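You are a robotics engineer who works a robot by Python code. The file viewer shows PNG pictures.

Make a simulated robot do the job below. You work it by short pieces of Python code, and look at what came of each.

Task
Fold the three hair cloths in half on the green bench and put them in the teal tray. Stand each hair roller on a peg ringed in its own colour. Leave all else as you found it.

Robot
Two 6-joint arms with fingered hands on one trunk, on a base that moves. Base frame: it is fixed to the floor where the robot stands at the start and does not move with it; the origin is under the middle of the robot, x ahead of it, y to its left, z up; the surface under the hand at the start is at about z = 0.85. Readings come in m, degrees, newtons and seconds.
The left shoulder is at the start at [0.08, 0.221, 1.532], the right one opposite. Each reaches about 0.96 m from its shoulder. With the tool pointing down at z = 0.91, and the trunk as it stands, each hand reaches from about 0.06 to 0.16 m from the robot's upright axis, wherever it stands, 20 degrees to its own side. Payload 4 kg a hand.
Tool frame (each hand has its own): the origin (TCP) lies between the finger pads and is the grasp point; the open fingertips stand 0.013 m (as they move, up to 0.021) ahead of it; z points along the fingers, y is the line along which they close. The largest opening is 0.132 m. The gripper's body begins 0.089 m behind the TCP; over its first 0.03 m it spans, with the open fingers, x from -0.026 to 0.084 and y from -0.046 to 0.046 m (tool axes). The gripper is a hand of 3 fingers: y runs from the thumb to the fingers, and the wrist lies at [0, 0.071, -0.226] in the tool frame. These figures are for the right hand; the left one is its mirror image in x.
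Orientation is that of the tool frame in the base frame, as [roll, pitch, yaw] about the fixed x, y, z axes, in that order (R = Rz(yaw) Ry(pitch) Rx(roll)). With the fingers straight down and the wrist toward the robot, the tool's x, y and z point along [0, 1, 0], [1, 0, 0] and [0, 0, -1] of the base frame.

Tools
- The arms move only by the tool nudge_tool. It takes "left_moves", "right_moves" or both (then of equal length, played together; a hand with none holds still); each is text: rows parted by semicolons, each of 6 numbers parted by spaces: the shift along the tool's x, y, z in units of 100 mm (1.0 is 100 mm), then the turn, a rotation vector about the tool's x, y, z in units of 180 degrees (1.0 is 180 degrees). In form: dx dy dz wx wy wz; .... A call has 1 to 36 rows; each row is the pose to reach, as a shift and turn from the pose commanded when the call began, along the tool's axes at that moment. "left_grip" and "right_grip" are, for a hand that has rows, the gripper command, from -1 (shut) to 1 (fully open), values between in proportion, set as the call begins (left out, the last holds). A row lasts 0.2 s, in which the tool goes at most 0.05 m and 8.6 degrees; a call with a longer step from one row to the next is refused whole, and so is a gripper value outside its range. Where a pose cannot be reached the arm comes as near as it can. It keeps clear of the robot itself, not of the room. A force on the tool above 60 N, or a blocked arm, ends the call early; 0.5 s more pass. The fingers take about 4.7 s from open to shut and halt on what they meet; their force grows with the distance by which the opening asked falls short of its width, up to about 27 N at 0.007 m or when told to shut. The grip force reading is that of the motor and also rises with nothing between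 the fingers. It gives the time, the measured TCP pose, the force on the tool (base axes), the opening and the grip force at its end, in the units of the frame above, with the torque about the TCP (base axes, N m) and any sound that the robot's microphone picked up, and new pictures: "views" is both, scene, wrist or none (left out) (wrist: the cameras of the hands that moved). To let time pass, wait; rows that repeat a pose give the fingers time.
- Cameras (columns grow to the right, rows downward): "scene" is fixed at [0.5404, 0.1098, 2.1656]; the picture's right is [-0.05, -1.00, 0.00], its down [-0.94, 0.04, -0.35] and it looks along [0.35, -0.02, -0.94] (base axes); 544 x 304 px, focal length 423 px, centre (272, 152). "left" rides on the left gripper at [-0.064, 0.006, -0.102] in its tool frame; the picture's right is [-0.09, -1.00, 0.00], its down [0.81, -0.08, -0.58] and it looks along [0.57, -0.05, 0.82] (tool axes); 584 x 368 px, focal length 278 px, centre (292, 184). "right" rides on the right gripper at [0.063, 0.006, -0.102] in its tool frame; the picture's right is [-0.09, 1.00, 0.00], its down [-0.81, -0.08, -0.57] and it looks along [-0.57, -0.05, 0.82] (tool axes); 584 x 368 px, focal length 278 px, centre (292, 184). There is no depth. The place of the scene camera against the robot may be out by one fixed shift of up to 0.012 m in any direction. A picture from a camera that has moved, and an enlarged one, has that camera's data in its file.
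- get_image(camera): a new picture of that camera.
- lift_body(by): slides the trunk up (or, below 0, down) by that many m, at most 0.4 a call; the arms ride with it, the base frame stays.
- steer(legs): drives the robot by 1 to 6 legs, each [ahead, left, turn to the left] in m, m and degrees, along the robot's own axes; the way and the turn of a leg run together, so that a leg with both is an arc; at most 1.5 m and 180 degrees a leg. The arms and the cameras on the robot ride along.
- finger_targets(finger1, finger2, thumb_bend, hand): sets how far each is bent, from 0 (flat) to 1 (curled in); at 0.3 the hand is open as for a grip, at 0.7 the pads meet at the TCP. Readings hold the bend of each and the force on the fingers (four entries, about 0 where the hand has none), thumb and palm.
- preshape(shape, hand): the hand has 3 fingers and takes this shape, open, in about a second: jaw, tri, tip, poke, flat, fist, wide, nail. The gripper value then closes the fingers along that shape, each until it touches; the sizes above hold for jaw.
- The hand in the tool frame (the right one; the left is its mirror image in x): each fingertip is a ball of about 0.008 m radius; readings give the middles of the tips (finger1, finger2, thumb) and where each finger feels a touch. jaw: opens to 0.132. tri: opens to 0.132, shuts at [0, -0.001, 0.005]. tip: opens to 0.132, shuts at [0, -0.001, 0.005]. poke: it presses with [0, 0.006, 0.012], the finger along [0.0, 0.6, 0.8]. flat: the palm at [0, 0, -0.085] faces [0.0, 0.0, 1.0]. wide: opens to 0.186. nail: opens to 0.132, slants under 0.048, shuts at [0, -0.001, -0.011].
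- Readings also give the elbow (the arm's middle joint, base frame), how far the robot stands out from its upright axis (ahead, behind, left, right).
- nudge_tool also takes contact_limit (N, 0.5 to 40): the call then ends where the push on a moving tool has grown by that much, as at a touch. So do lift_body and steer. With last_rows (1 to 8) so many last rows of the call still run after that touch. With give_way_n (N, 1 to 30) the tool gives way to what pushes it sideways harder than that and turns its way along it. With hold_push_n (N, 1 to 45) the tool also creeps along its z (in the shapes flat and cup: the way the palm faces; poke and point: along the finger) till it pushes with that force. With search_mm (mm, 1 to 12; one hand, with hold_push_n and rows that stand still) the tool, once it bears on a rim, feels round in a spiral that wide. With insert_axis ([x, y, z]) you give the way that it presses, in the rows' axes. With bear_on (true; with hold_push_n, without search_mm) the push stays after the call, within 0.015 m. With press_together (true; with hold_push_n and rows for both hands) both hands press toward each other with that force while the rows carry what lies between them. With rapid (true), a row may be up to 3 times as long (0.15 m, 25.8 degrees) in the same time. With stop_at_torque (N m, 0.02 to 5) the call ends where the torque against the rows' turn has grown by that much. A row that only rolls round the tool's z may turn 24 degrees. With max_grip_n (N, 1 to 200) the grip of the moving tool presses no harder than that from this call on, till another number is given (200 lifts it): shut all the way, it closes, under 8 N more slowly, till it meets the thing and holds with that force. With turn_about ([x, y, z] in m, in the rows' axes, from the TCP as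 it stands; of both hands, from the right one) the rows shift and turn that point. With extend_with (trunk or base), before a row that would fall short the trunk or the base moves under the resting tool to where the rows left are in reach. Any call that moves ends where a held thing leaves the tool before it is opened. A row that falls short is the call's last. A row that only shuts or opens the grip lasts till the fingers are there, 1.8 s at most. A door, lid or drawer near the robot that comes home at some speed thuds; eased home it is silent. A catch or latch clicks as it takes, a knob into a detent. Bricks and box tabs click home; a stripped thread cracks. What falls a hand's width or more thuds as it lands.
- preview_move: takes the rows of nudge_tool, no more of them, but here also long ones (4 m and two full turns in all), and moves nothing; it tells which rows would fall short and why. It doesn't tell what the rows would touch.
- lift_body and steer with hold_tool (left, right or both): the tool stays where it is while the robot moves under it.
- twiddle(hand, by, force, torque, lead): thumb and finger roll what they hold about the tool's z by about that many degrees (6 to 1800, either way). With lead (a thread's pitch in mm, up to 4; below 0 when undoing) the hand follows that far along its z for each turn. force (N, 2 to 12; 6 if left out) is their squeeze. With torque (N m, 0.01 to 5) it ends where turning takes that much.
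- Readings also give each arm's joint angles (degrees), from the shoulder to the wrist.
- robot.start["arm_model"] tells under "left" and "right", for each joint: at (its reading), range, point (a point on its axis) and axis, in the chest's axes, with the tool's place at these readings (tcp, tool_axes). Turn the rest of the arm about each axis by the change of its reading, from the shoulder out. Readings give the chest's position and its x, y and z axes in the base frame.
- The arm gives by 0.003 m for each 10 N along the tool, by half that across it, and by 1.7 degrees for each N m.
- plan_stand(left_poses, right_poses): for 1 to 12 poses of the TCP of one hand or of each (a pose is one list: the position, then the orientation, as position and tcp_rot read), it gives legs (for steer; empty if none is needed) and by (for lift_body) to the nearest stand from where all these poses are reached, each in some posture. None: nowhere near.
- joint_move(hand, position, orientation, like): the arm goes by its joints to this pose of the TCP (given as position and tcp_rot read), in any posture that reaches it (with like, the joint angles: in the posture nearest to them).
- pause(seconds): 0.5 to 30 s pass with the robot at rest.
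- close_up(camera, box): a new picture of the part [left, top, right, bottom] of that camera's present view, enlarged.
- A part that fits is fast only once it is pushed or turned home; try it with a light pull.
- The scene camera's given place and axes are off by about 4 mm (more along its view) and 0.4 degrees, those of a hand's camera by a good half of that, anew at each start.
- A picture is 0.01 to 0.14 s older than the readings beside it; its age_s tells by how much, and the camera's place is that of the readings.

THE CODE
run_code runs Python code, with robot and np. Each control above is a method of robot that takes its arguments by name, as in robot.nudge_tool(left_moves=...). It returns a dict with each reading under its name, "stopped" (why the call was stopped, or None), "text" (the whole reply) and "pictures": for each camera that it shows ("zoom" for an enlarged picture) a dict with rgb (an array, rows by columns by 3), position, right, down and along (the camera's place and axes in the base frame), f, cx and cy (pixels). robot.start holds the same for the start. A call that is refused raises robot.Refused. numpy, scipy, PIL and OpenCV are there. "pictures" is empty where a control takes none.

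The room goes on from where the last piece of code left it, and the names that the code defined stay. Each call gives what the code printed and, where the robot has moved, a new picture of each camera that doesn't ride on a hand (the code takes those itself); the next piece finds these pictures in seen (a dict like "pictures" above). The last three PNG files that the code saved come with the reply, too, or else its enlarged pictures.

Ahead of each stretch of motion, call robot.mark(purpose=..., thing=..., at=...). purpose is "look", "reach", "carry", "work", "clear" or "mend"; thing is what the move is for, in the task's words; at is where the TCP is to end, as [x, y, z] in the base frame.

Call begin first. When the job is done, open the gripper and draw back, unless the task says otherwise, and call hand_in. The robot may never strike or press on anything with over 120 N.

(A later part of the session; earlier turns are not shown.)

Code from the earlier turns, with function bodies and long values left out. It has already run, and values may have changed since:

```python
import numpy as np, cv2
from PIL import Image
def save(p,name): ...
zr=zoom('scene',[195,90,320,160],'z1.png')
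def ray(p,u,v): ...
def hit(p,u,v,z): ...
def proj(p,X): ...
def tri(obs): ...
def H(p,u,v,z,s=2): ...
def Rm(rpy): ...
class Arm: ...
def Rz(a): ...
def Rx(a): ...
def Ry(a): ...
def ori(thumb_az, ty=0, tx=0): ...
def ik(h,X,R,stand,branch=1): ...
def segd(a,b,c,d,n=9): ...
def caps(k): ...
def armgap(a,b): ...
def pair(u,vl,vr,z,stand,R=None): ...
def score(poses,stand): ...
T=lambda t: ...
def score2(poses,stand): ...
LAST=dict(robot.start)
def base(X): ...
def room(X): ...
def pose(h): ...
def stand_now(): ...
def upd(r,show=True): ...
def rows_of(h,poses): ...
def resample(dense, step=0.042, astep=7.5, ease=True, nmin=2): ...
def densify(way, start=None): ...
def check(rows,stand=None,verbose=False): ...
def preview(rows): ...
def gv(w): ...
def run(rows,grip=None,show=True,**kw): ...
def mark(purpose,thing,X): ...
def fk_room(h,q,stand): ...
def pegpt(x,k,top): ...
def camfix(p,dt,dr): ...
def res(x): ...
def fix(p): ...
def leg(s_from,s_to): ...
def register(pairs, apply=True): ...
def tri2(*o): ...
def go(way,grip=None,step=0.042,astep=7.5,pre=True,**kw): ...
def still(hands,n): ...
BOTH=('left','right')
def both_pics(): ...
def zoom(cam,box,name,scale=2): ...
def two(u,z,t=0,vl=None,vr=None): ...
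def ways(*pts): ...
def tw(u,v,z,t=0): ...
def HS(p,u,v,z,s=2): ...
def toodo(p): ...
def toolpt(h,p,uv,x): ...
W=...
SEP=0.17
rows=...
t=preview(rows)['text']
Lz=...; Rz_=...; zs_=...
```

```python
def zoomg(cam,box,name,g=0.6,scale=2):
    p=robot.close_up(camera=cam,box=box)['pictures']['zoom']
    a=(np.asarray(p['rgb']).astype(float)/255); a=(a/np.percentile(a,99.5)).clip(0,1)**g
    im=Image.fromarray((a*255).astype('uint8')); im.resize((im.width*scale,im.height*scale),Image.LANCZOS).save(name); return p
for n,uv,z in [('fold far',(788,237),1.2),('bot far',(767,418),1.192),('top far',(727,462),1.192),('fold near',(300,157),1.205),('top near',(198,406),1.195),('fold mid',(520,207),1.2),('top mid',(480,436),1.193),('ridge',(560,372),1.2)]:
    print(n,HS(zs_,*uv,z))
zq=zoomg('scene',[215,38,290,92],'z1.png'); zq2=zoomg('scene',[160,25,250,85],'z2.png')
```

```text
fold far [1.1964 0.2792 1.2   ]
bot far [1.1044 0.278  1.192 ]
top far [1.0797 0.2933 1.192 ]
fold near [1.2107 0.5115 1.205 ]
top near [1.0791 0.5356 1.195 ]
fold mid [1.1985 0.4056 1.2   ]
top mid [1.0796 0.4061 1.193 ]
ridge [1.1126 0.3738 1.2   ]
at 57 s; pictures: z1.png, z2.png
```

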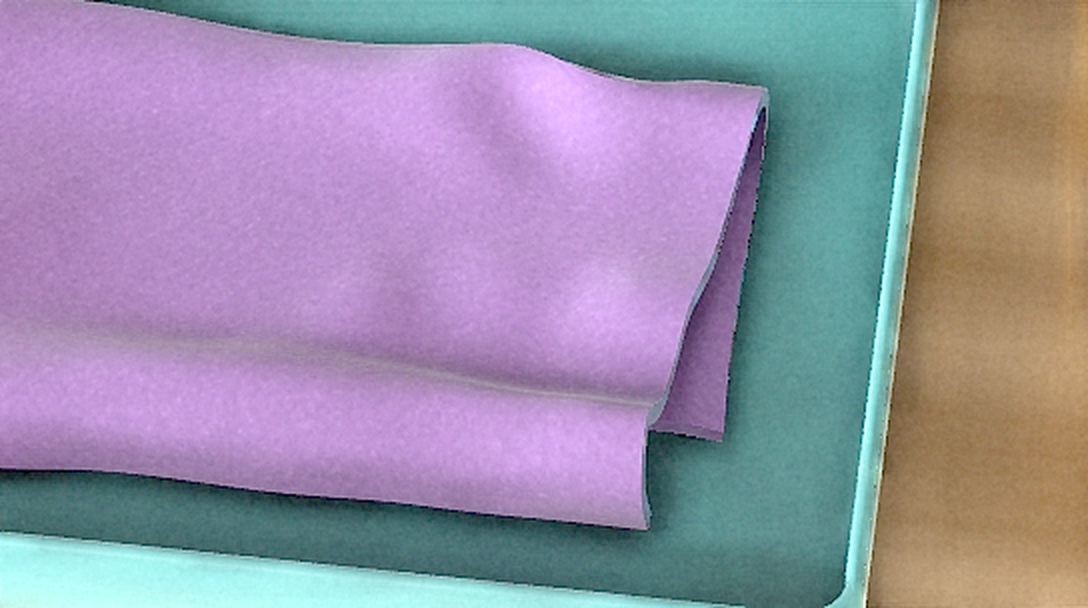

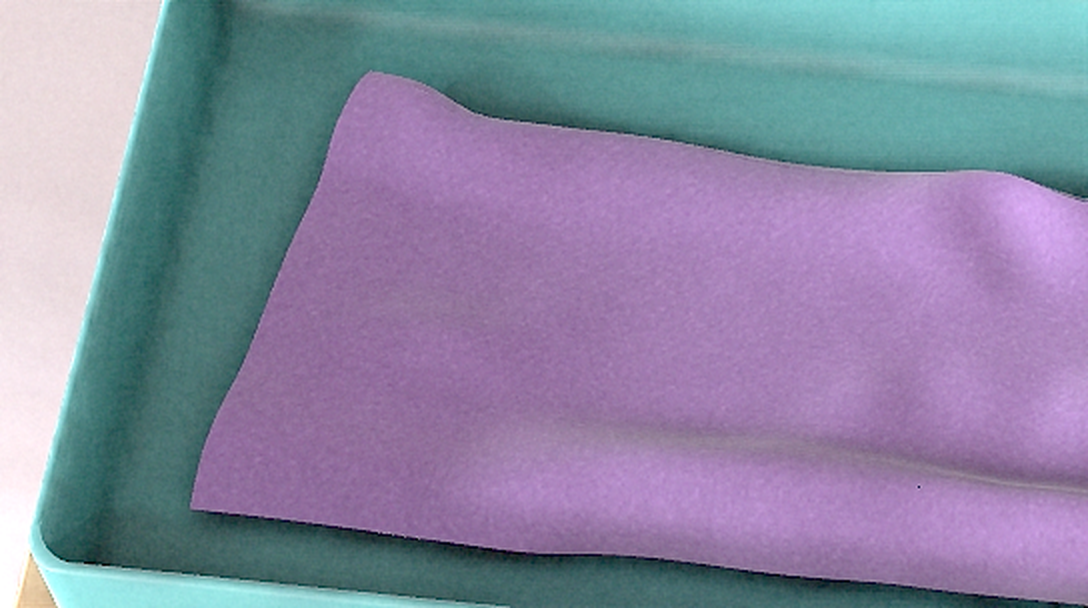

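```python
print('near-low',H(Lz,200,7,.854),'near-high',H(Lz,874,90,.854),'far-low',H(Rz_,988,17,.854),'far-high',H(Rz_,288,63,.854))
print('tri',tri2((Lz,(874,90)),(Rz_,(434,499))),tri2((Lz,(722,506)),(Rz_,(288,63))))
for uv in [(232,90),(258,170),(275,255),(850,160),(822,245),(800,340)]: print('L edge',H(Lz,*uv,.854))
for uv in [(955,100),(920,190),(897,275),(315,140),(340,240),(362,335)]: print('R edge',H(Rz_,*uv,.854))
print('side',H(Lz,540,50,.854),H(Lz,700,83,.854),H(Rz_,600,19,.854),H(Rz_,780,27,.854))
print('orange',H(Lz,931,77,.854),H(Rz_,247,87,.854),tri2((Lz,(1093,504)),(toodo(zr),(414,118))),H(Lz,1093,504,.854),H(Rz_,60,497,.854))
print('P0 top',H(Lz,1079,602,.915),'B0?',H(Lz,1038,655,.915))
```

```text
near-low [0.7032 0.6373 0.854 ] near-high [0.9548 0.631  0.854 ] far-low [0.6992 0.3907 0.854 ] far-high [0.9545 0.3836 0.854 ]
tri (array([0.9558, 0.6311, 0.8559]), np.float64(2.3)) (array([0.9514, 0.3834, 0.8565]), np.float64(1.8))
L edge [0.707  0.6117 0.854 ]
L edge [0.7094 0.5827 0.854 ]
L edge [0.7079 0.546  0.854 ]
L edge [0.9551 0.6036 0.854 ]
L edge [0.9562 0.5646 0.854 ]
L edge [0.9627 0.5117 0.854 ]
R edge [0.7028 0.4164 0.854 ]
R edge [0.7071 0.4493 0.854 ]
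R edge [0.7077 0.4868 0.854 ]
R edge [0.9544 0.4123 0.854 ]
R edge [0.9593 0.4565 0.854 ]
R edge [0.9661 0.5086 0.854 ]
side [0.8201 0.634  0.854 ] [0.8829 0.6279 0.854 ] [0.8314 0.3797 0.854 ] [0.768  0.3877 0.854 ]
orange [0.9767 0.6375 0.854 ] [0.9753 0.3905 0.854 ] (array([1.1952, 0.3902, 0.8623]), np.float64(13.6)) [1.2276 0.3824 0.854 ] [1.2378 0.6346 0.854 ]
P0 top [1.1763 0.3597 0.915 ] B0? [1.1882 0.2935 0.915 ]
at 57 s; pictures: none, as the robot has not moved
```

```python
def tw(u,v,z,t=0,du=0): return ([u+du/2,v+SEP/2,z],T(t)),([u-du/2,v-SEP/2,z],T(t))
SEP=0.17; vc=0.509
mark('reach','beige hair cloth',[0.8175,vc+SEP/2,0.867])
r=go(ways(tw(0.817,vc,0.92,0,0.004),tw(0.8155,vc,0.871,0,0.004)),grip={'left':0.048,'right':0.048})
r=run(still(BOTH,6),hold_push_n=7)
mark('work','beige hair cloth',[0.82,vc+SEP/2,0.99])
r=run(still(BOTH,9),grip={'left':0,'right':0},hold_push_n=7)
print(r['left_fingertips'],r['right_fingertips'])
Lz,Rz_=both_pics()
```

```text
rows 5 limit margin 10.5 gap 0.007 reach 0.626 max dq 5
t 59.6 stopped: None stand [  0.564   0.979 -38.205   1.462]
  left [0.8179 0.5921 0.8716] F [1.2, -1.5, 0.7] w 0.0477 gf 0.0 ff [0.0, 0.0, 0.0, 0.0, 0.0, 0.0]
  right [0.8131 0.4243 0.8712] F [0.7, 0.2, 0.6] w 0.0483 gf 0.1 ff [0.1, 0.0, 0.0, 0.0, 0.1, 0.0]
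t 61.0 stopped: None stand [  0.564   0.979 -38.205   1.462]
  left [0.8178 0.5921 0.867 ] F [1.3, -2.0, 7.1] w 0.0477 gf 0.0 ff [0.1, 0.0, 0.0, 0.0, 0.0, 0.0]
  right [0.8134 0.4241 0.8669] F [0.0, 2.5, 7.1] w 0.0483 gf 0.1 ff [0.0, 0.1, 0.0, 0.0, 0.1, 0.1]
t 65.8 stopped: None stand [  0.564   0.979 -38.205   1.462]
  left [0.8172 0.5918 0.8655] F [0.3, -3.0, 7.4] w 0.015 gf 27.2 ff [0.0, 0.0, 0.0, 0.1, 0.1, 0.0]
  right [0.8136 0.4244 0.8653] F [-1.4, 1.8, 7.5] w 0.015 gf 27.0 ff [0.0, 0.1, 0.0, 0.0, 0.1, 0.1]
[[-0.0116, 0.0209, 0.003], [0.0122, 0.0191, 0.0031], [-0.0007, 0.0008, -0.0017]] [[0.0123, 0.0153, 0.0027], [-0.0117, 0.0134, 0.0035], [-0.0002, -0.0039, -0.001]]
at 66 s; pictures: scene, l.png, r.png
```

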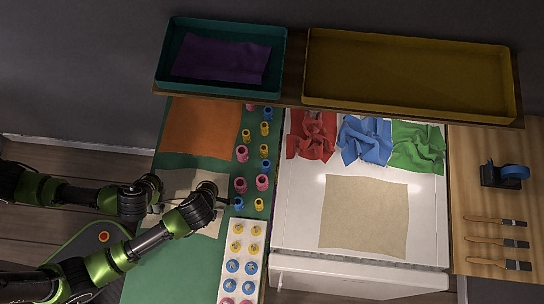

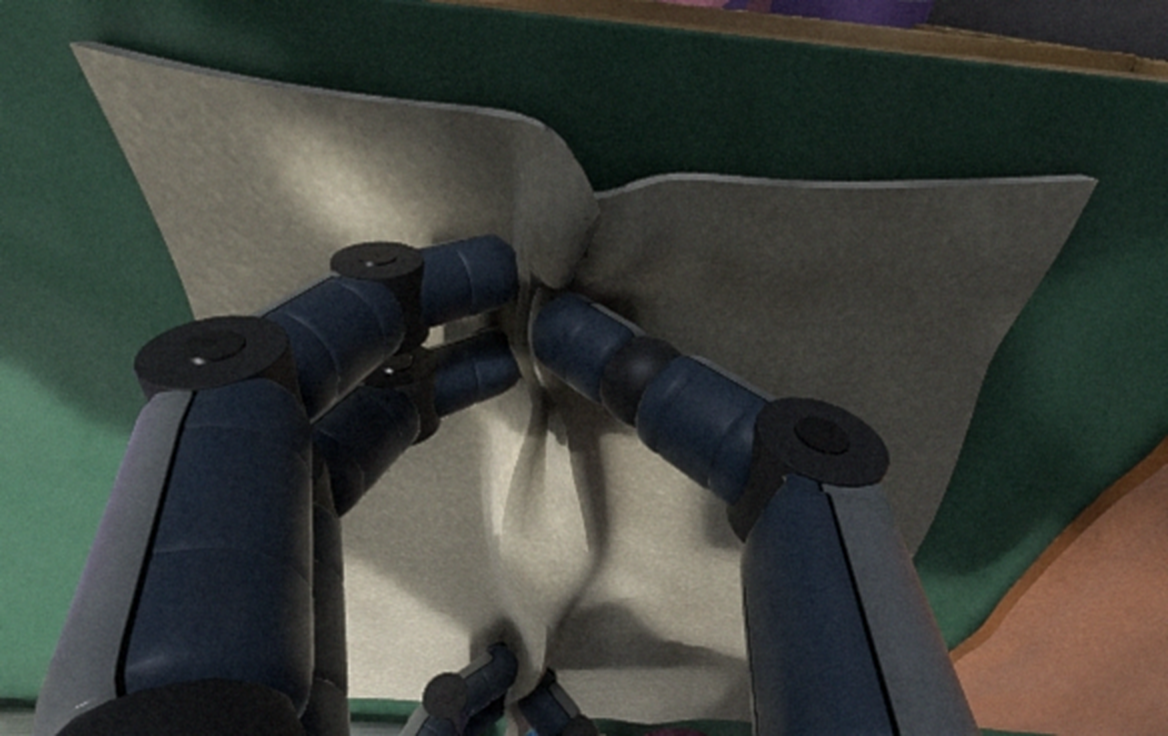

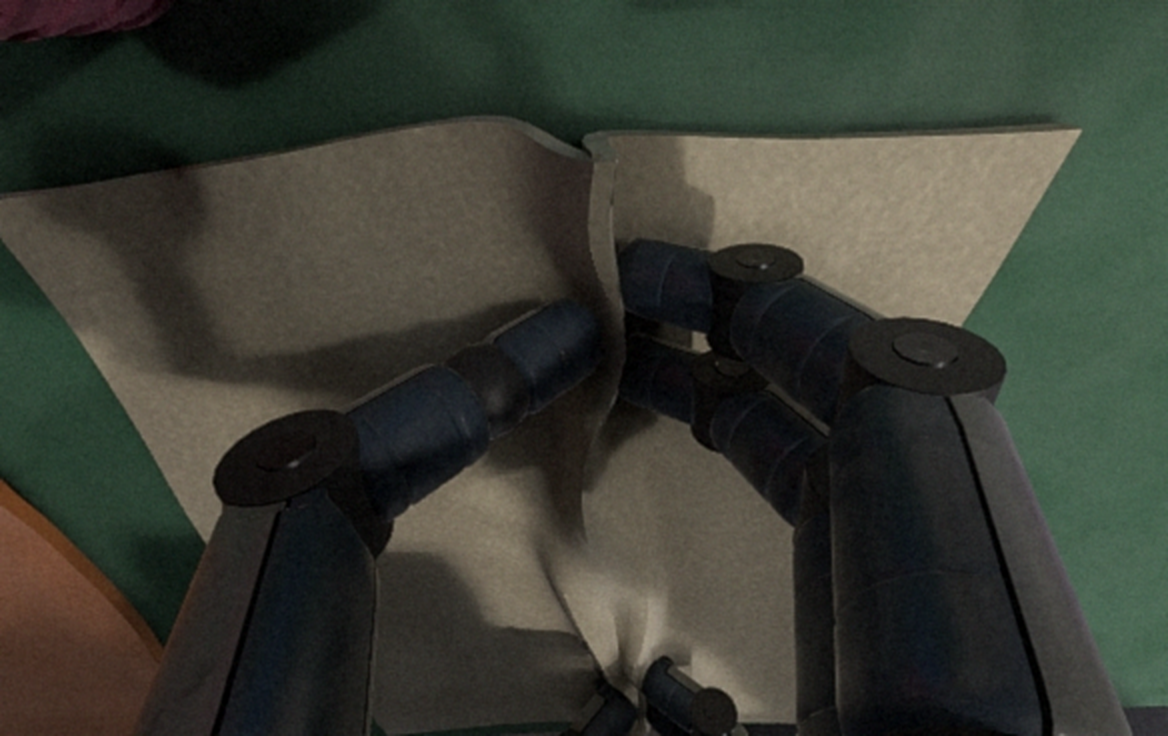

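```python
SEP=0.167; vc=0.508
W=ways(tw(0.816,vc,0.90,2,.004),tw(0.808,vc,0.97,9,.003),tw(0.803,vc,1.0,11,.002),tw(0.81,vc,0.975,10,.001),tw(0.852,vc,0.922,6),tw(0.897,vc,0.885,1),tw(0.917,vc,0.874,0))
rows=resample(densify(W),step=0.018); check(rows); t=preview(rows)['text']
if t.startswith('every'):
    mark('work','beige hair cloth',rows['left'][-1][0])
    r=run(rows)
    Lz,Rz_=both_pics()
```

```text
rows 19 limit margin 7.1 gap -0.002 reach 0.631 max dq 4
every row is in reach
left fingertips at the last pose, as now bent (base frame): [[0.971, 0.431, 0.869], [0.967, 0.408, 0.869], [0.987, 0.416, 0.873]]
right fingertips at the last pose, as now bent (base frame): [[0.94, 0.242, 0.869], [0.946, 0.265, 0.869], [0.96, 0.25, 0.873]]
t 70.2 stopped: None stand [  0.564   0.979 -38.205   1.462]
  left [0.9181 0.5912 0.8738] F [0.4, -2.9, 5.0] w 0.012 gf 27.0 ff [0.0, 0.0, 0.1, 0.1, 0.1, 0.0]
  right [0.9163 0.4247 0.8725] F [-1.0, 0.9, 1.6] w 0.0132 gf 27.0 ff [0.0, 0.1, 0.0, 0.0, 0.1, 0.1]
at 70 s; pictures: scene, l.png, r.png
```

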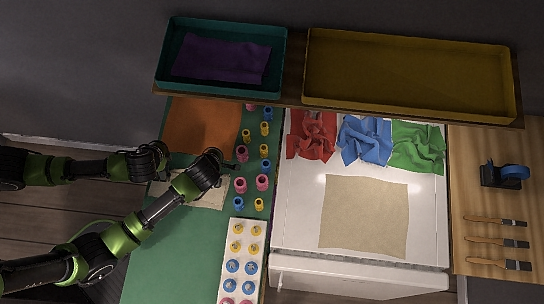

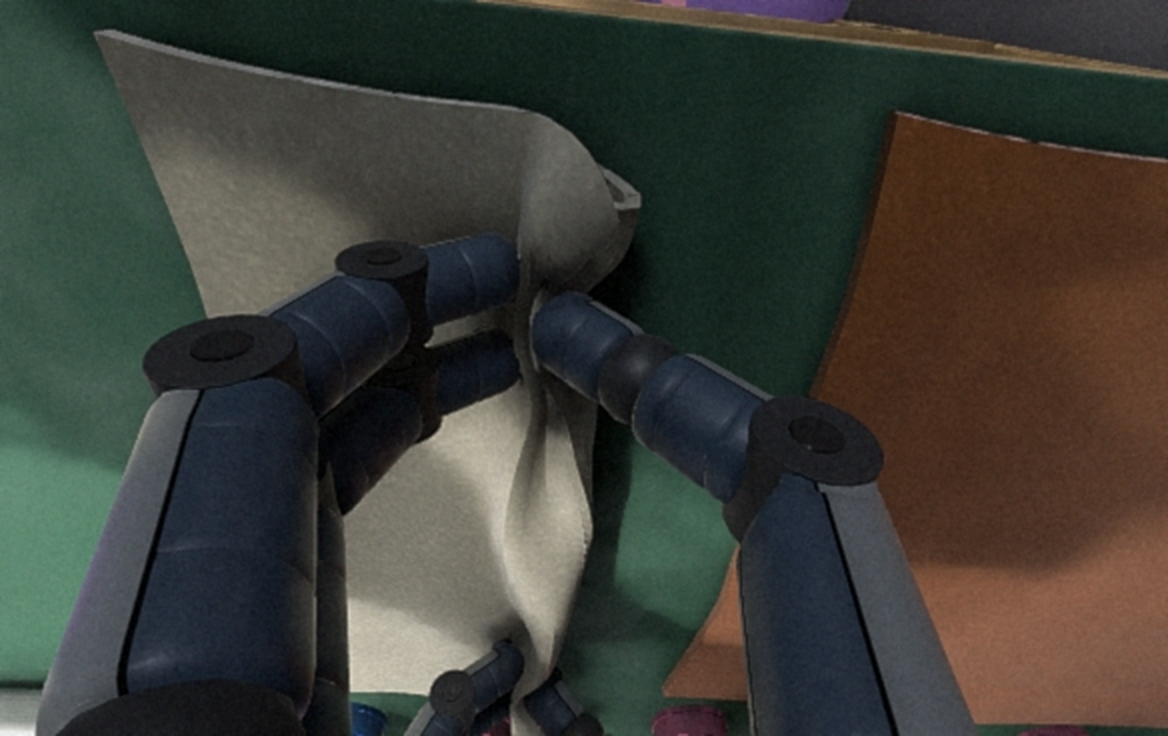

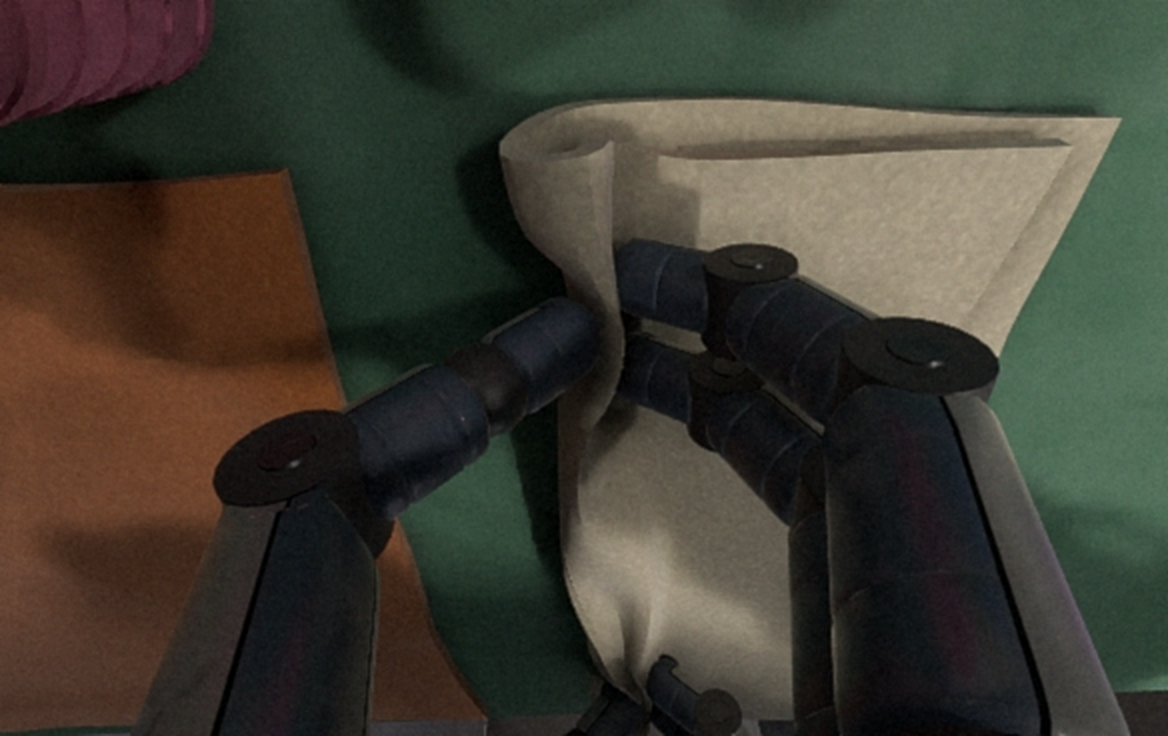

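```python
mark('clear','beige hair cloth',[0.91,0.59,0.93])
rows=resample(densify(ways(tw(0.917,vc,0.885),tw(0.912,vc,0.93,3))),step=0.014)
rows={h:[pose(h)]*3+rows[h] for h in rows}
r=run(rows,grip={'left':0.042,'right':0.042})
Lb,Rb=both_pics()
SEP=0.16
W=ways(tw(0.90,0.50,1.03,13),tw(0.91,0.47,1.17,25),tw(0.97,0.43,1.28,31),tw(1.08,0.408,1.285,28),tw(1.145,0.405,1.245,25),tw(1.155,0.405,1.222,25))
rows=resample(densify(W),step=0.04); check(rows,verbose=True); preview(rows)
print(pair(1.2,0.485,0.325,1.213,stand_now(),T(25))[:3])
```

```text
t 74.0 stopped: None stand [  0.564   0.979 -38.205   1.462]
  left [0.9113 0.5927 0.9279] F [1.3, -1.6, 0.7] w 0.0423 gf 0.1 ff [0.0, 0.1, 0.0, 0.0, 0.0, 0.0]
  right [0.9124 0.4237 0.9297] F [0.7, 1.1, 0.0] w 0.0429 gf 0.0 ff [0.1, 0.0, 0.0, 0.1, 0.0, 0.0]
0 [('l', array([0.908, 0.591, 0.948]), array([ -46.,   21.,   82.,  -45.,  -95., -103.])), ('r', array([0.908, 0.424, 0.95 ]), array([  7.,  13.,  93.,  32., -74., 135.]))] 0.019
1 [('l', array([0.902, 0.586, 0.986]), array([ -48.,   22.,   85.,  -49.,  -99., -106.])), ('r', array([0.903, 0.422, 0.987]), array([  9.,  13.,  99.,  35., -77., 136.]))] 0.016
2 [('l', array([0.9  , 0.581, 1.024]), array([ -50.,   24.,   88.,  -54., -102., -109.])), ('r', array([0.9  , 0.42 , 1.024]), array([ 11.,  13., 104.,  37., -80., 137.]))] 0.014
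3 [('l', array([0.901, 0.575, 1.061]), array([ -51.,   26.,   89.,  -58., -104., -112.])), ('r', array([0.901, 0.416, 1.061]), array([ 12.,  14., 108.,  40., -82., 139.]))] 0.014
4 [('l', array([0.903, 0.567, 1.099]), array([ -52.,   29.,   90.,  -62., -105., -116.])), ('r', array([0.903, 0.409, 1.098]), array([ 14.,  16., 111.,  43., -84., 141.]))] 0.017
5 [('l', array([0.906, 0.559, 1.135]), array([ -53.,   32.,   90.,  -66., -105., -119.])), ('r', array([0.906, 0.4  , 1.135]), array([ 15.,  19., 112.,  45., -85., 143.]))] 0.02
6 [('l', array([0.91 , 0.549, 1.172]), array([ -53.,   36.,   89.,  -70., -105., -122.])), ('r', array([0.91 , 0.389, 1.172]), array([ 16.,  22., 113.,  48., -86., 145.]))] 0.023
7 [('l', array([0.919, 0.539, 1.207]), array([ -53.,   39.,   88.,  -72., -105., -125.])), ('r', array([0.919, 0.379, 1.207]), array([ 17.,  27., 112.,  49., -87., 147.]))] 0.027
8 [('l', array([0.933, 0.529, 1.241]), array([ -52.,   43.,   86.,  -73., -104., -128.])), ('r', array([0.933, 0.369, 1.241]), array([ 17.,  31., 110.,  49., -88., 149.]))] 0.03
9 [('l', array([0.954, 0.517, 1.271]), array([ -50.,   47.,   84.,  -73., -102., -129.])), ('r', array([0.954, 0.357, 1.271]), array([ 16.,  36., 106.,  50., -87., 150.]))] 0.032
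10 [('l', array([0.987, 0.505, 1.282]), array([ -47.,   50.,   80.,  -72.,  -99., -129.])), ('r', array([0.987, 0.345, 1.282]), array([ 14.,  40., 100.,  48., -84., 150.]))] 0.031
11 [('l', array([1.024, 0.496, 1.284]), array([ -44.,   52.,   76.,  -69.,  -97., -129.])), ('r', array([1.024, 0.336, 1.284]), array([ 11.,  44.,  92.,  46., -81., 148.]))] 0.03
12 [('l', array([1.062, 0.49 , 1.285]), array([ -40.,   54.,   72.,  -66.,  -94., -128.])), ('r', array([1.062, 0.33 , 1.285]), array([  8.,  49.,  84.,  44., -78., 147.]))] 0.03
13 [('l', array([1.099, 0.487, 1.281]), array([ -37.,   56.,   68.,  -63.,  -91., -127.])), ('r', array([1.099, 0.327, 1.281]), array([  6.,  53.,  75.,  42., -74., 145.]))] 0.029
14 [('l', array([1.131, 0.485, 1.26 ]), array([ -33.,   57.,   64.,  -60.,  -88., -125.])), ('r', array([1.131, 0.325, 1.26 ]), array([  4.,  56.,  66.,  41., -69., 143.]))] 0.028
15 [('l', array([1.15 , 0.485, 1.236]), array([ -32.,   57.,   60.,  -59.,  -85., -123.])), ('r', array([1.15 , 0.325, 1.236]), array([  3.,  57.,  60.,  41., -65., 140.]))] 0.027
16 [('l', array([1.155, 0.485, 1.222]), array([ -31.,   56.,   59.,  -59.,  -84., -122.])), ('r', array([1.155, 0.325, 1.222]), array([  2.,  57.,  58.,  41., -63., 139.]))] 0.026
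rows 17 limit margin 9.5 gap 0.014 reach 0.665 max dq 9
every row is in reach
left fingertips at the last pose, as now bent (base frame): [[1.18, 0.284, 1.206], [1.175, 0.261, 1.206], [1.23, 0.263, 1.232]]
right fingertips at the last pose, as now bent (base frame): [[1.147, 0.102, 1.205], [1.151, 0.126, 1.205], [1.201, 0.104, 1.23]]
(np.float64(36.37888451201811), np.float64(0.02682947652093523), np.float64(0.7005675800559942))
at 74 s; pictures: scene, l.png, r.png
```

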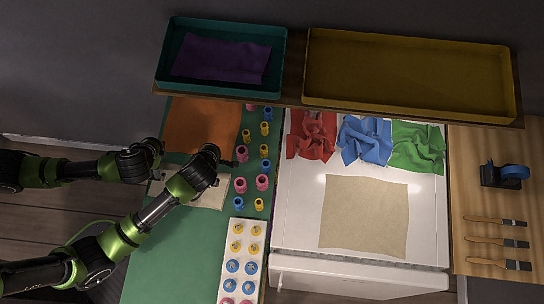

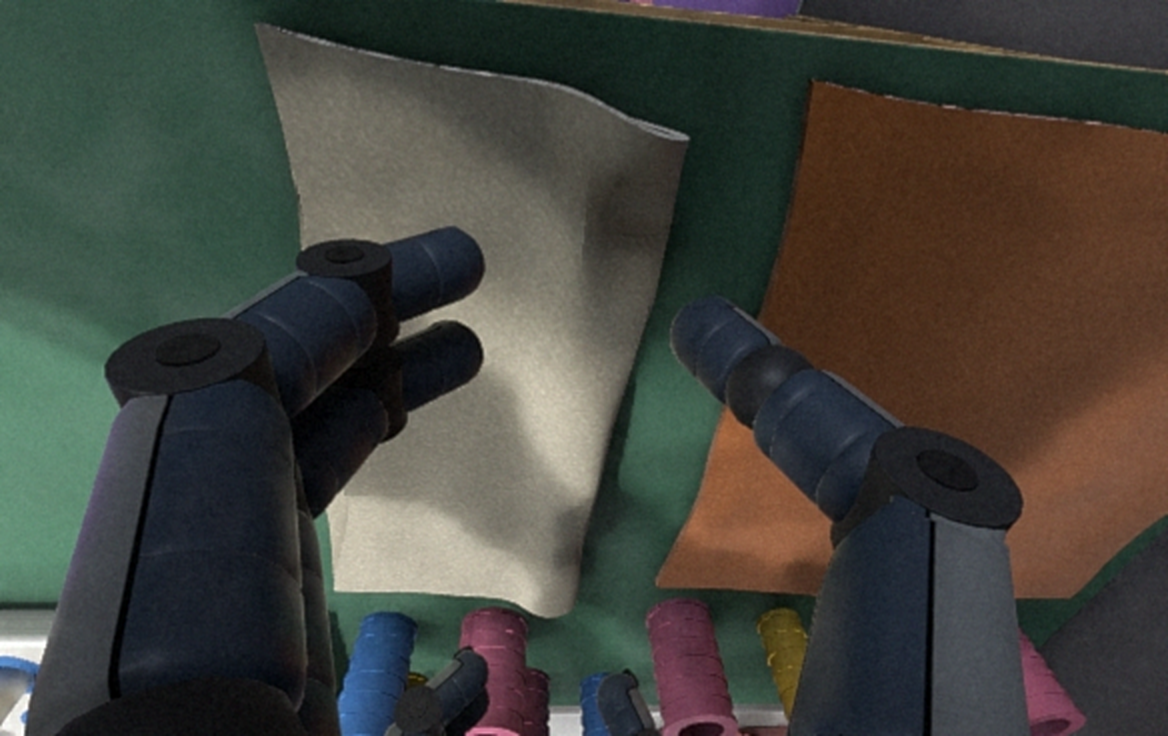

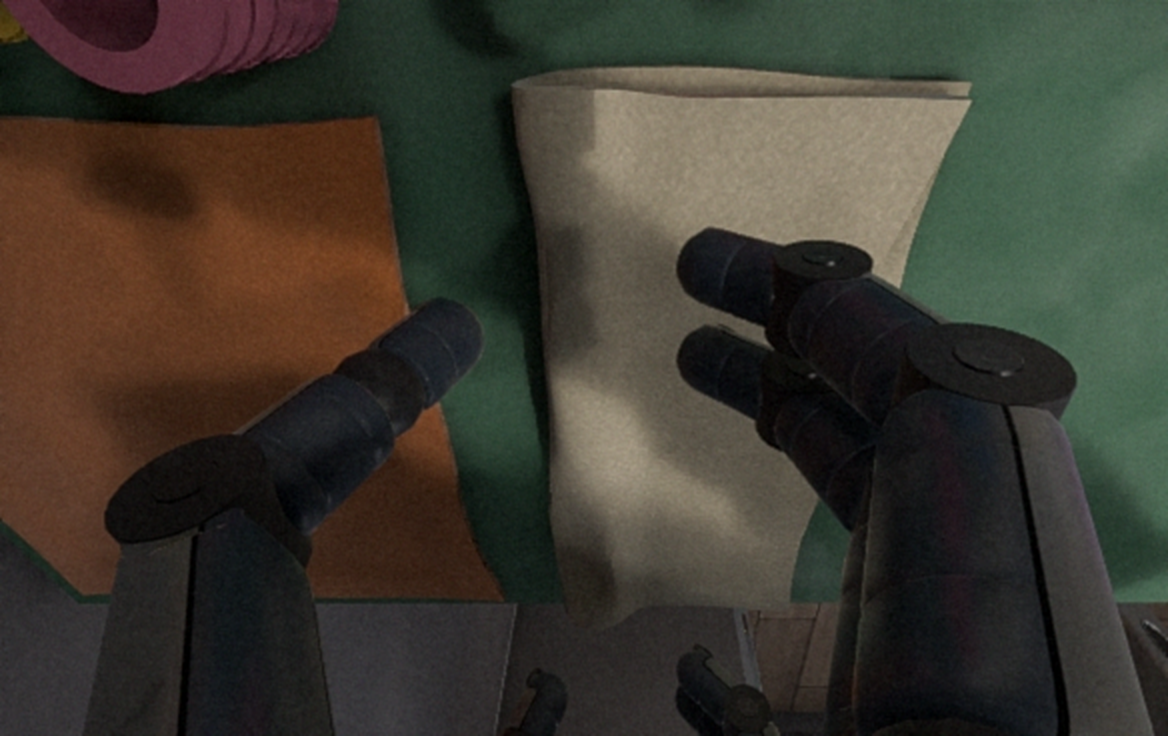

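```python
mark('mend','folded purple hair cloth',rows['left'][-1][0])
r=run(rows,grip={'left':0.014,'right':0.014})
r=run(still(BOTH,7),hold_push_n=3)
Lz,Rz_=both_pics()
```

```text
t 78.6 stopped: None stand [  0.564   0.979 -38.205   1.462]
  left [1.154  0.4865 1.2235] F [2.9, -1.9, 0.1] w 0.0138 gf 0.1 ff [0.0, 0.0, 0.0, 0.0, 0.1, 0.1]
  right [1.1556 0.3247 1.2211] F [0.6, -0.8, 0.2] w 0.015 gf 0.1 ff [0.0, 0.0, 0.1, 0.0, 0.1, 0.0]
t 80.4 stopped: None stand [  0.564   0.979 -38.205   1.462]
  left [1.1587 0.4862 1.2131] F [2.1, -2.4, 1.2] w 0.0138 gf 0.1 ff [0.1, 0.0, 0.0, 0.0, 0.0, 0.0]
  right [1.1579 0.3252 1.2154] F [0.2, -0.3, 0.8] w 0.015 gf 0.0 ff [0.1, 0.0, 0.1, 0.1, 0.1, 0.0]
at 80 s; pictures: scene, l.png, r.png
```

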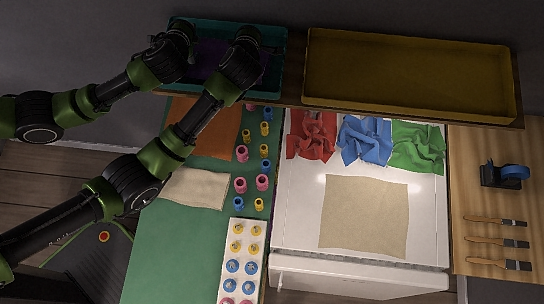

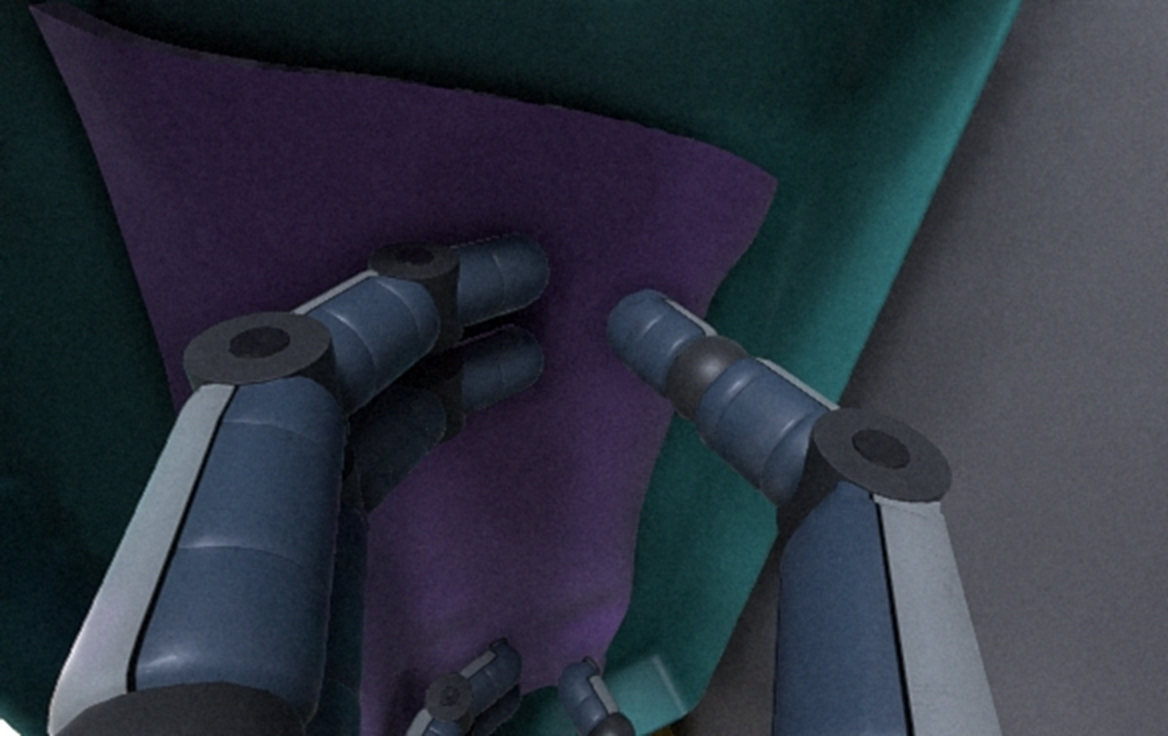

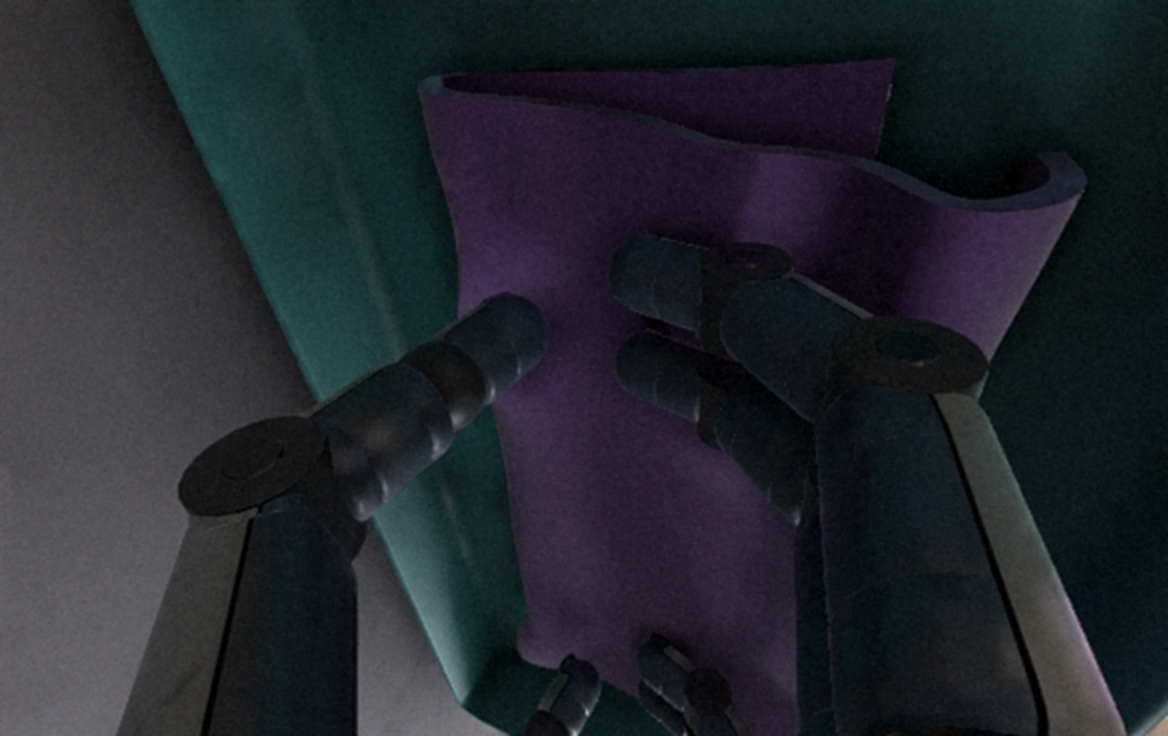

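```python
b0=H(Rz_,894,59,1.192); print('bottom corner',b0)
def stroke(d,n,n0=0):
    return {h:[pose(h)]*n0+[(pose(h)[0]+np.array(d[h])*(i+1)/n,pose(h)[1]) for i in range(n)] for h in d}
r=run(stroke({'left':[0.013,0,0],'right':[0.02,0,0]},5,6),hold_push_n=3)
Lz=zoomg('left',[0,0,584,368],'l.png');Rz_=zoomg('right',[0,0,584,368],'r.png')
print(proj(Rz_,base(b0))*2)
```

```text
bottom corner [1.108  0.2785 1.192 ]
t 83.2 stopped: None stand [  0.564   0.979 -38.205   1.462]
  left [1.1722 0.4865 1.2107] F [0.6, -3.0, 1.7] w 0.0138 gf 0.1 ff [0.0, 0.1, 0.0, 0.0, 0.0, 0.0]
  right [1.1801 0.3248 1.2115] F [-0.5, 0.3, 1.3] w 0.0135 gf 0.1 ff [0.0, 0.1, 0.1, 0.0, 0.0, 0.0]
[1069.6267   59.8985]
at 83 s; pictures: scene, l.png, r.png
```

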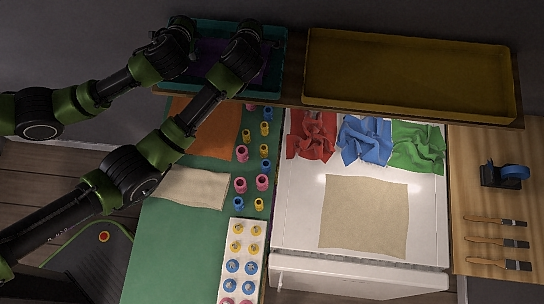

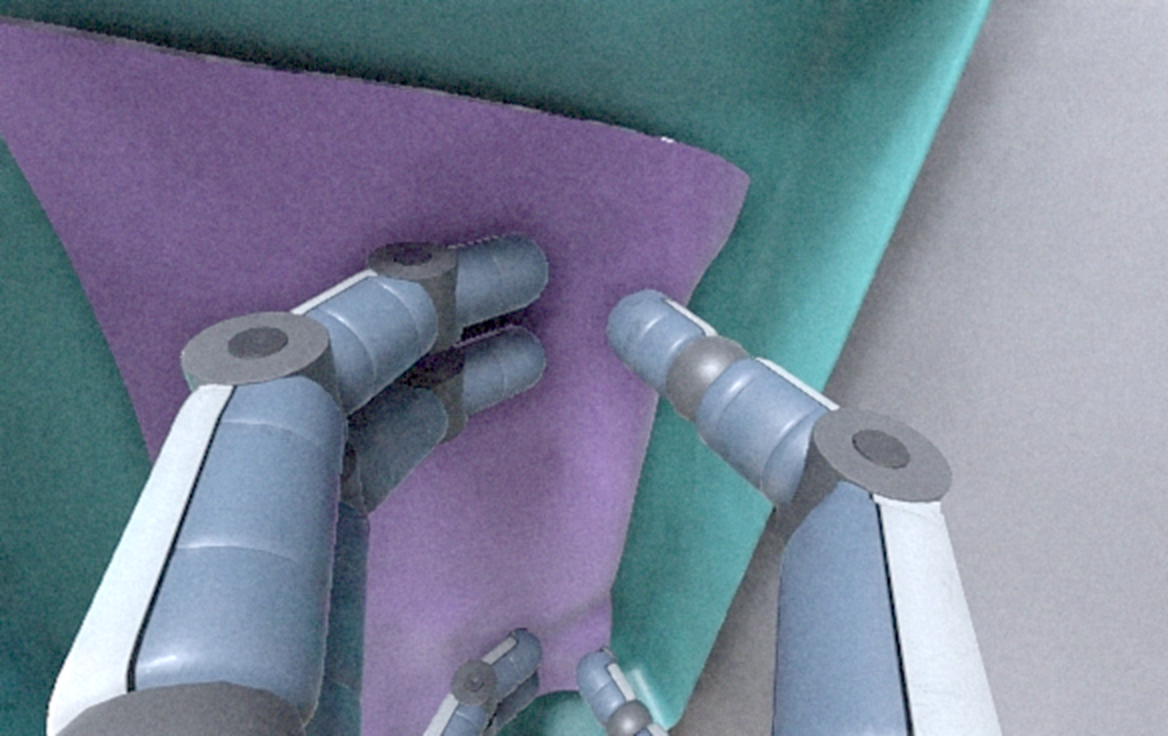

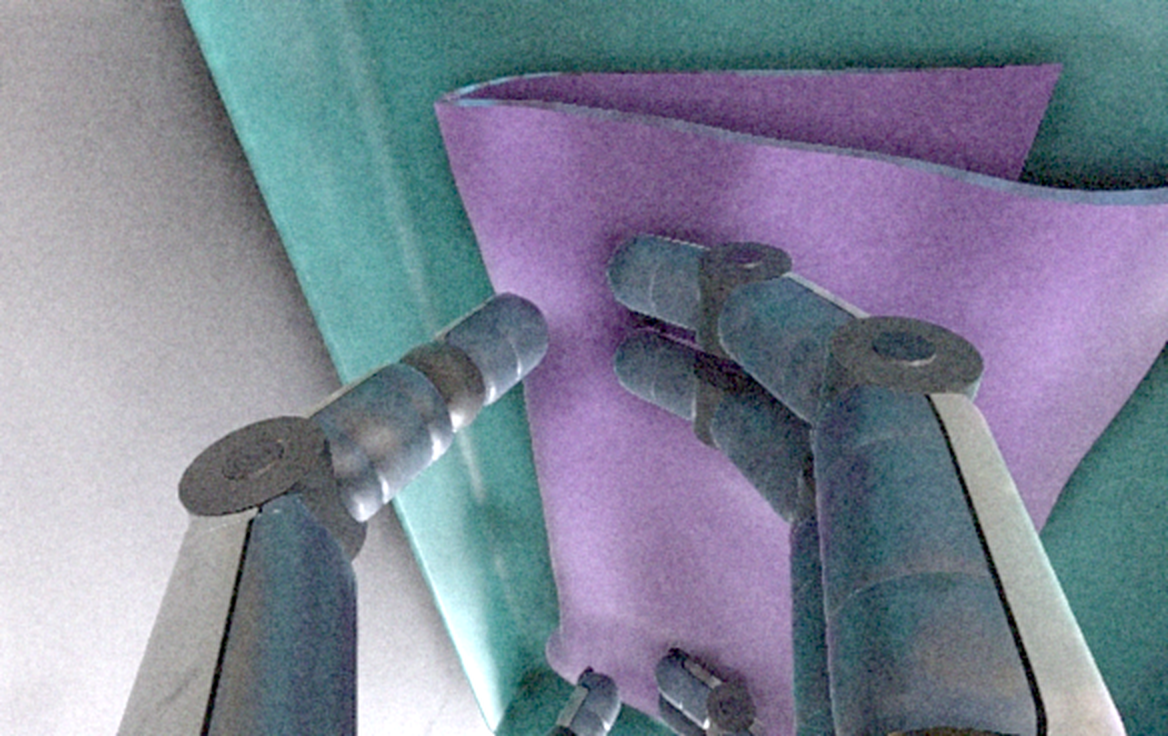

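```python
print('bot far',H(Rz_,1062,65,1.192),'bot edge',H(Rz_,1025,175,1.192),'fold far',H(Rz_,438,100,1.197),'fold',H(Rz_,525,400,1.197),H(Rz_,555,570,1.197))
print('top edge R',H(Rz_,1166,342,1.195),H(Rz_,1060,495,1.195),'top edge L',H(Lz,5,140,1.195),H(Lz,90,305,1.195),H(Lz,150,455,1.195),'fold near',H(Lz,750,178,1.2),H(Lz,650,430,1.197))
zq=zoomg('scene',[150,10,300,100],'z1.png')
```

```text
bot far [1.1087 0.2791 1.192 ] bot edge [1.1084 0.2944 1.192 ] fold far [1.2162 0.2813 1.197 ] fold [1.2086 0.3613 1.197 ] [1.2099 0.4433 1.197 ]
top edge R [1.0827 0.319  1.195 ] [1.0846 0.3557 1.195 ] top edge L [1.0872 0.5235 1.195 ] [1.088  0.4976 1.195 ] [1.0865 0.4641 1.195 ] fold near [1.2168 0.5151 1.2   ] [1.2064 0.4375 1.197 ]
at 83 s; pictures: z1.png
```

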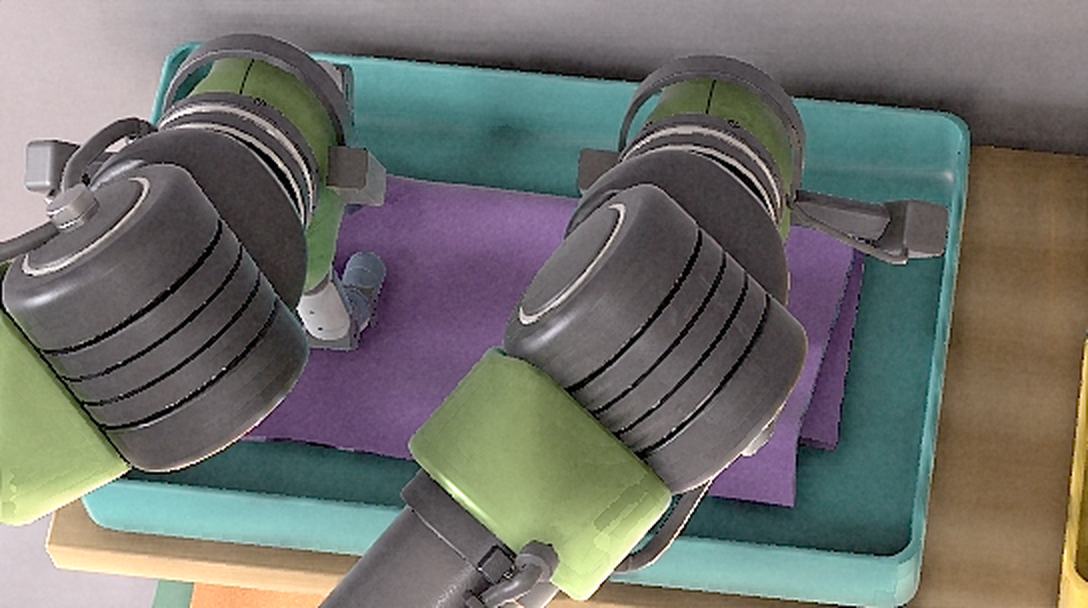

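```python
r=run(stroke({'left':[0.014,-0.005,0],'right':[0.021,-0.005,0]},6,0),hold_push_n=3)
Lz=zoomg('left',[0,0,584,368],'l.png');Rz_=zoomg('right',[0,0,584,368],'r.png'); zq=zoomg('scene',[150,10,300,100],'z1.png')
```

```text
t 85.0 stopped: None stand [  0.564   0.979 -38.205   1.462]
  left [1.1865 0.4815 1.2105] F [0.5, -1.9, 1.0] w 0.0141 gf 0.1 ff [0.1, 0.0, 0.0, 0.1, 0.1, 0.0]
  right [1.201  0.3195 1.2116] F [0.2, 0.3, 1.5] w 0.015 gf 0.1 ff [0.1, 0.0, 0.0, 0.1, 0.0, 0.1]
at 85 s; pictures: scene, l.png, r.png, z1.png
```

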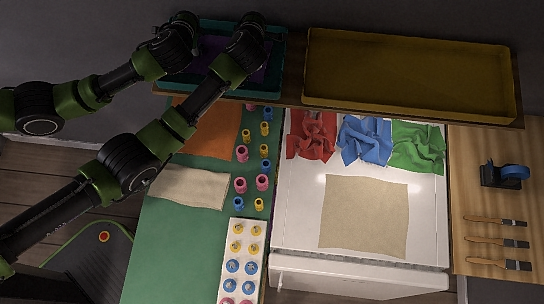

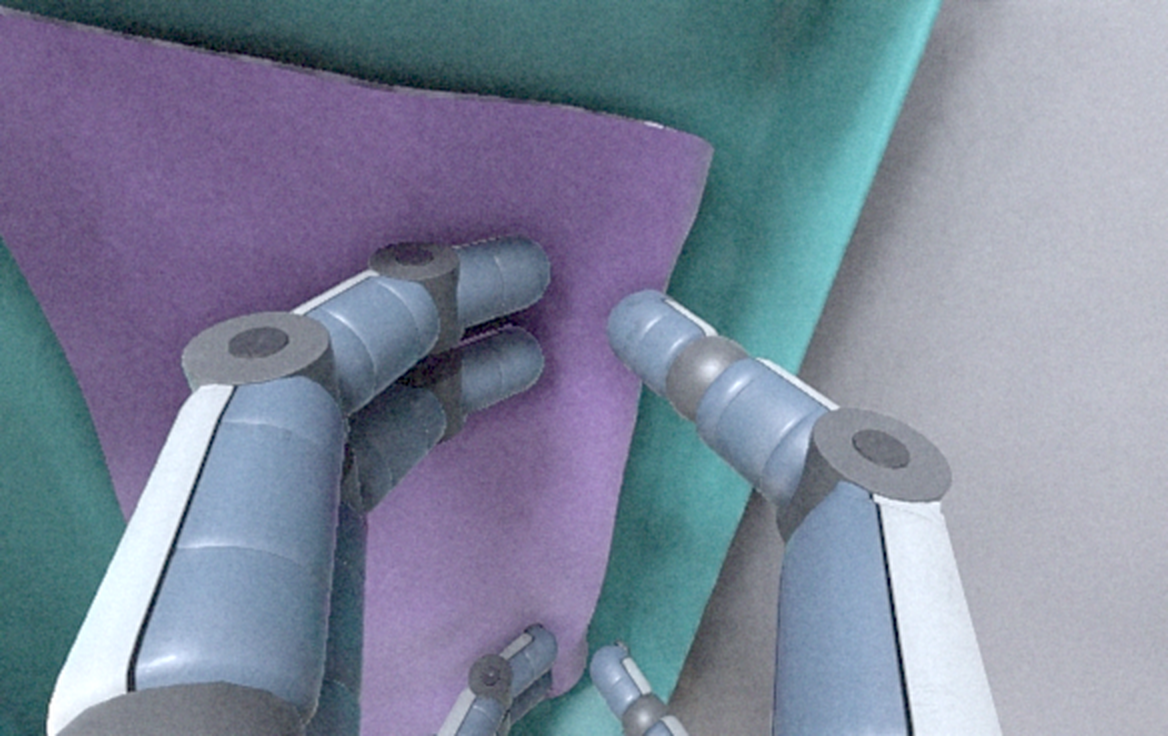

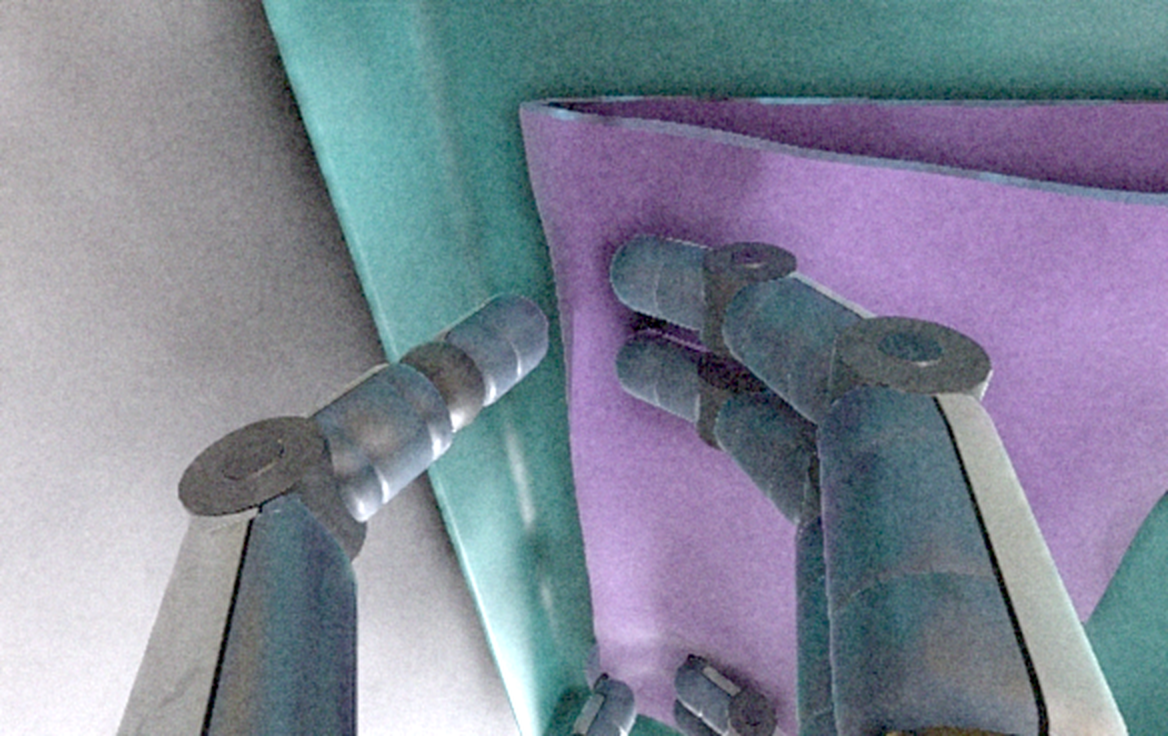

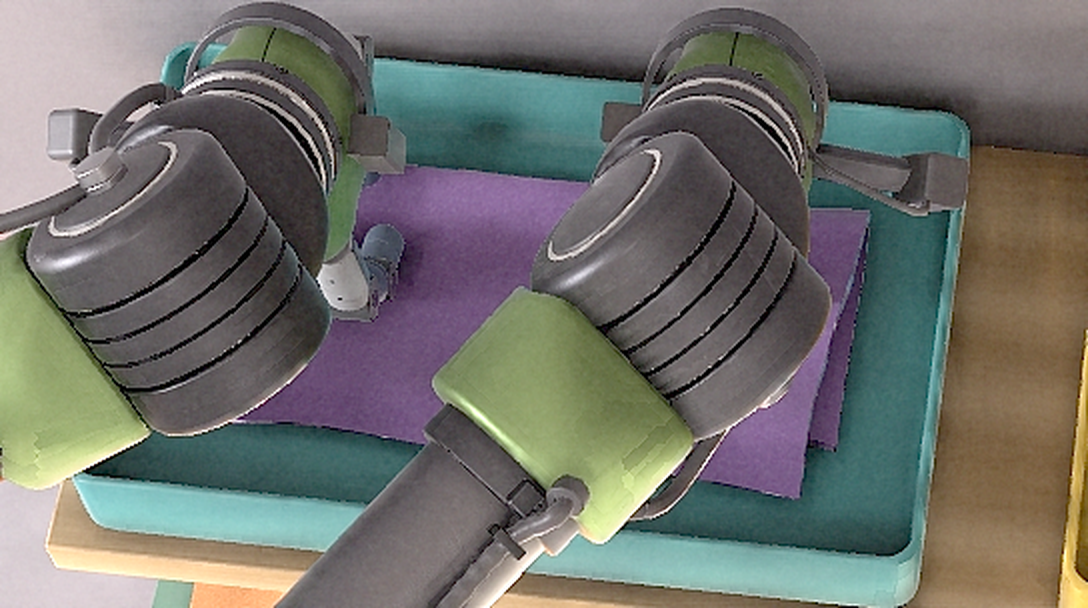

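```python
print('fold far',H(Rz_,520,105,1.197),'fold',H(Rz_,570,400,1.197),H(Rz_,592,600,1.197))
print('top edge R',H(Rz_,1166,492,1.195),H(Rz_,1090,622,1.195),'top edge L',H(Lz,5,243,1.195),H(Lz,75,375,1.195),H(Lz,125,520,1.195),'fold near',H(Lz,713,147,1.2),H(Lz,630,450,1.197))
print('scene: top far',HS(zq,799,497,1.194),'bot far',HS(zq,836,450,1.192),'fold far',HS(zq,869,211,1.197),'top edge',HS(zq,420,441,1.195),HS(zq,250,422,1.195))
```

```text
fold far [1.2168 0.2772 1.197 ] fold [1.2144 0.3523 1.197 ] [1.2165 0.4494 1.197 ]
top edge R [1.0916 0.3444 1.195 ] [1.0886 0.3856 1.195 ] top edge L [1.0961 0.5042 1.195 ] [1.0961 0.48   1.195 ] [1.0921 0.4436 1.195 ] fold near [1.2184 0.5174 1.2   ] [1.2147 0.4261 1.197 ]
scene: top far [1.0825 0.2906 1.194 ] bot far [1.106 0.279 1.192] fold far [1.2136 0.2786 1.197 ] top edge [1.0895 0.4403 1.195 ] [1.0903 0.5078 1.195 ]
at 85 s; pictures: none, as the robot has not moved
```

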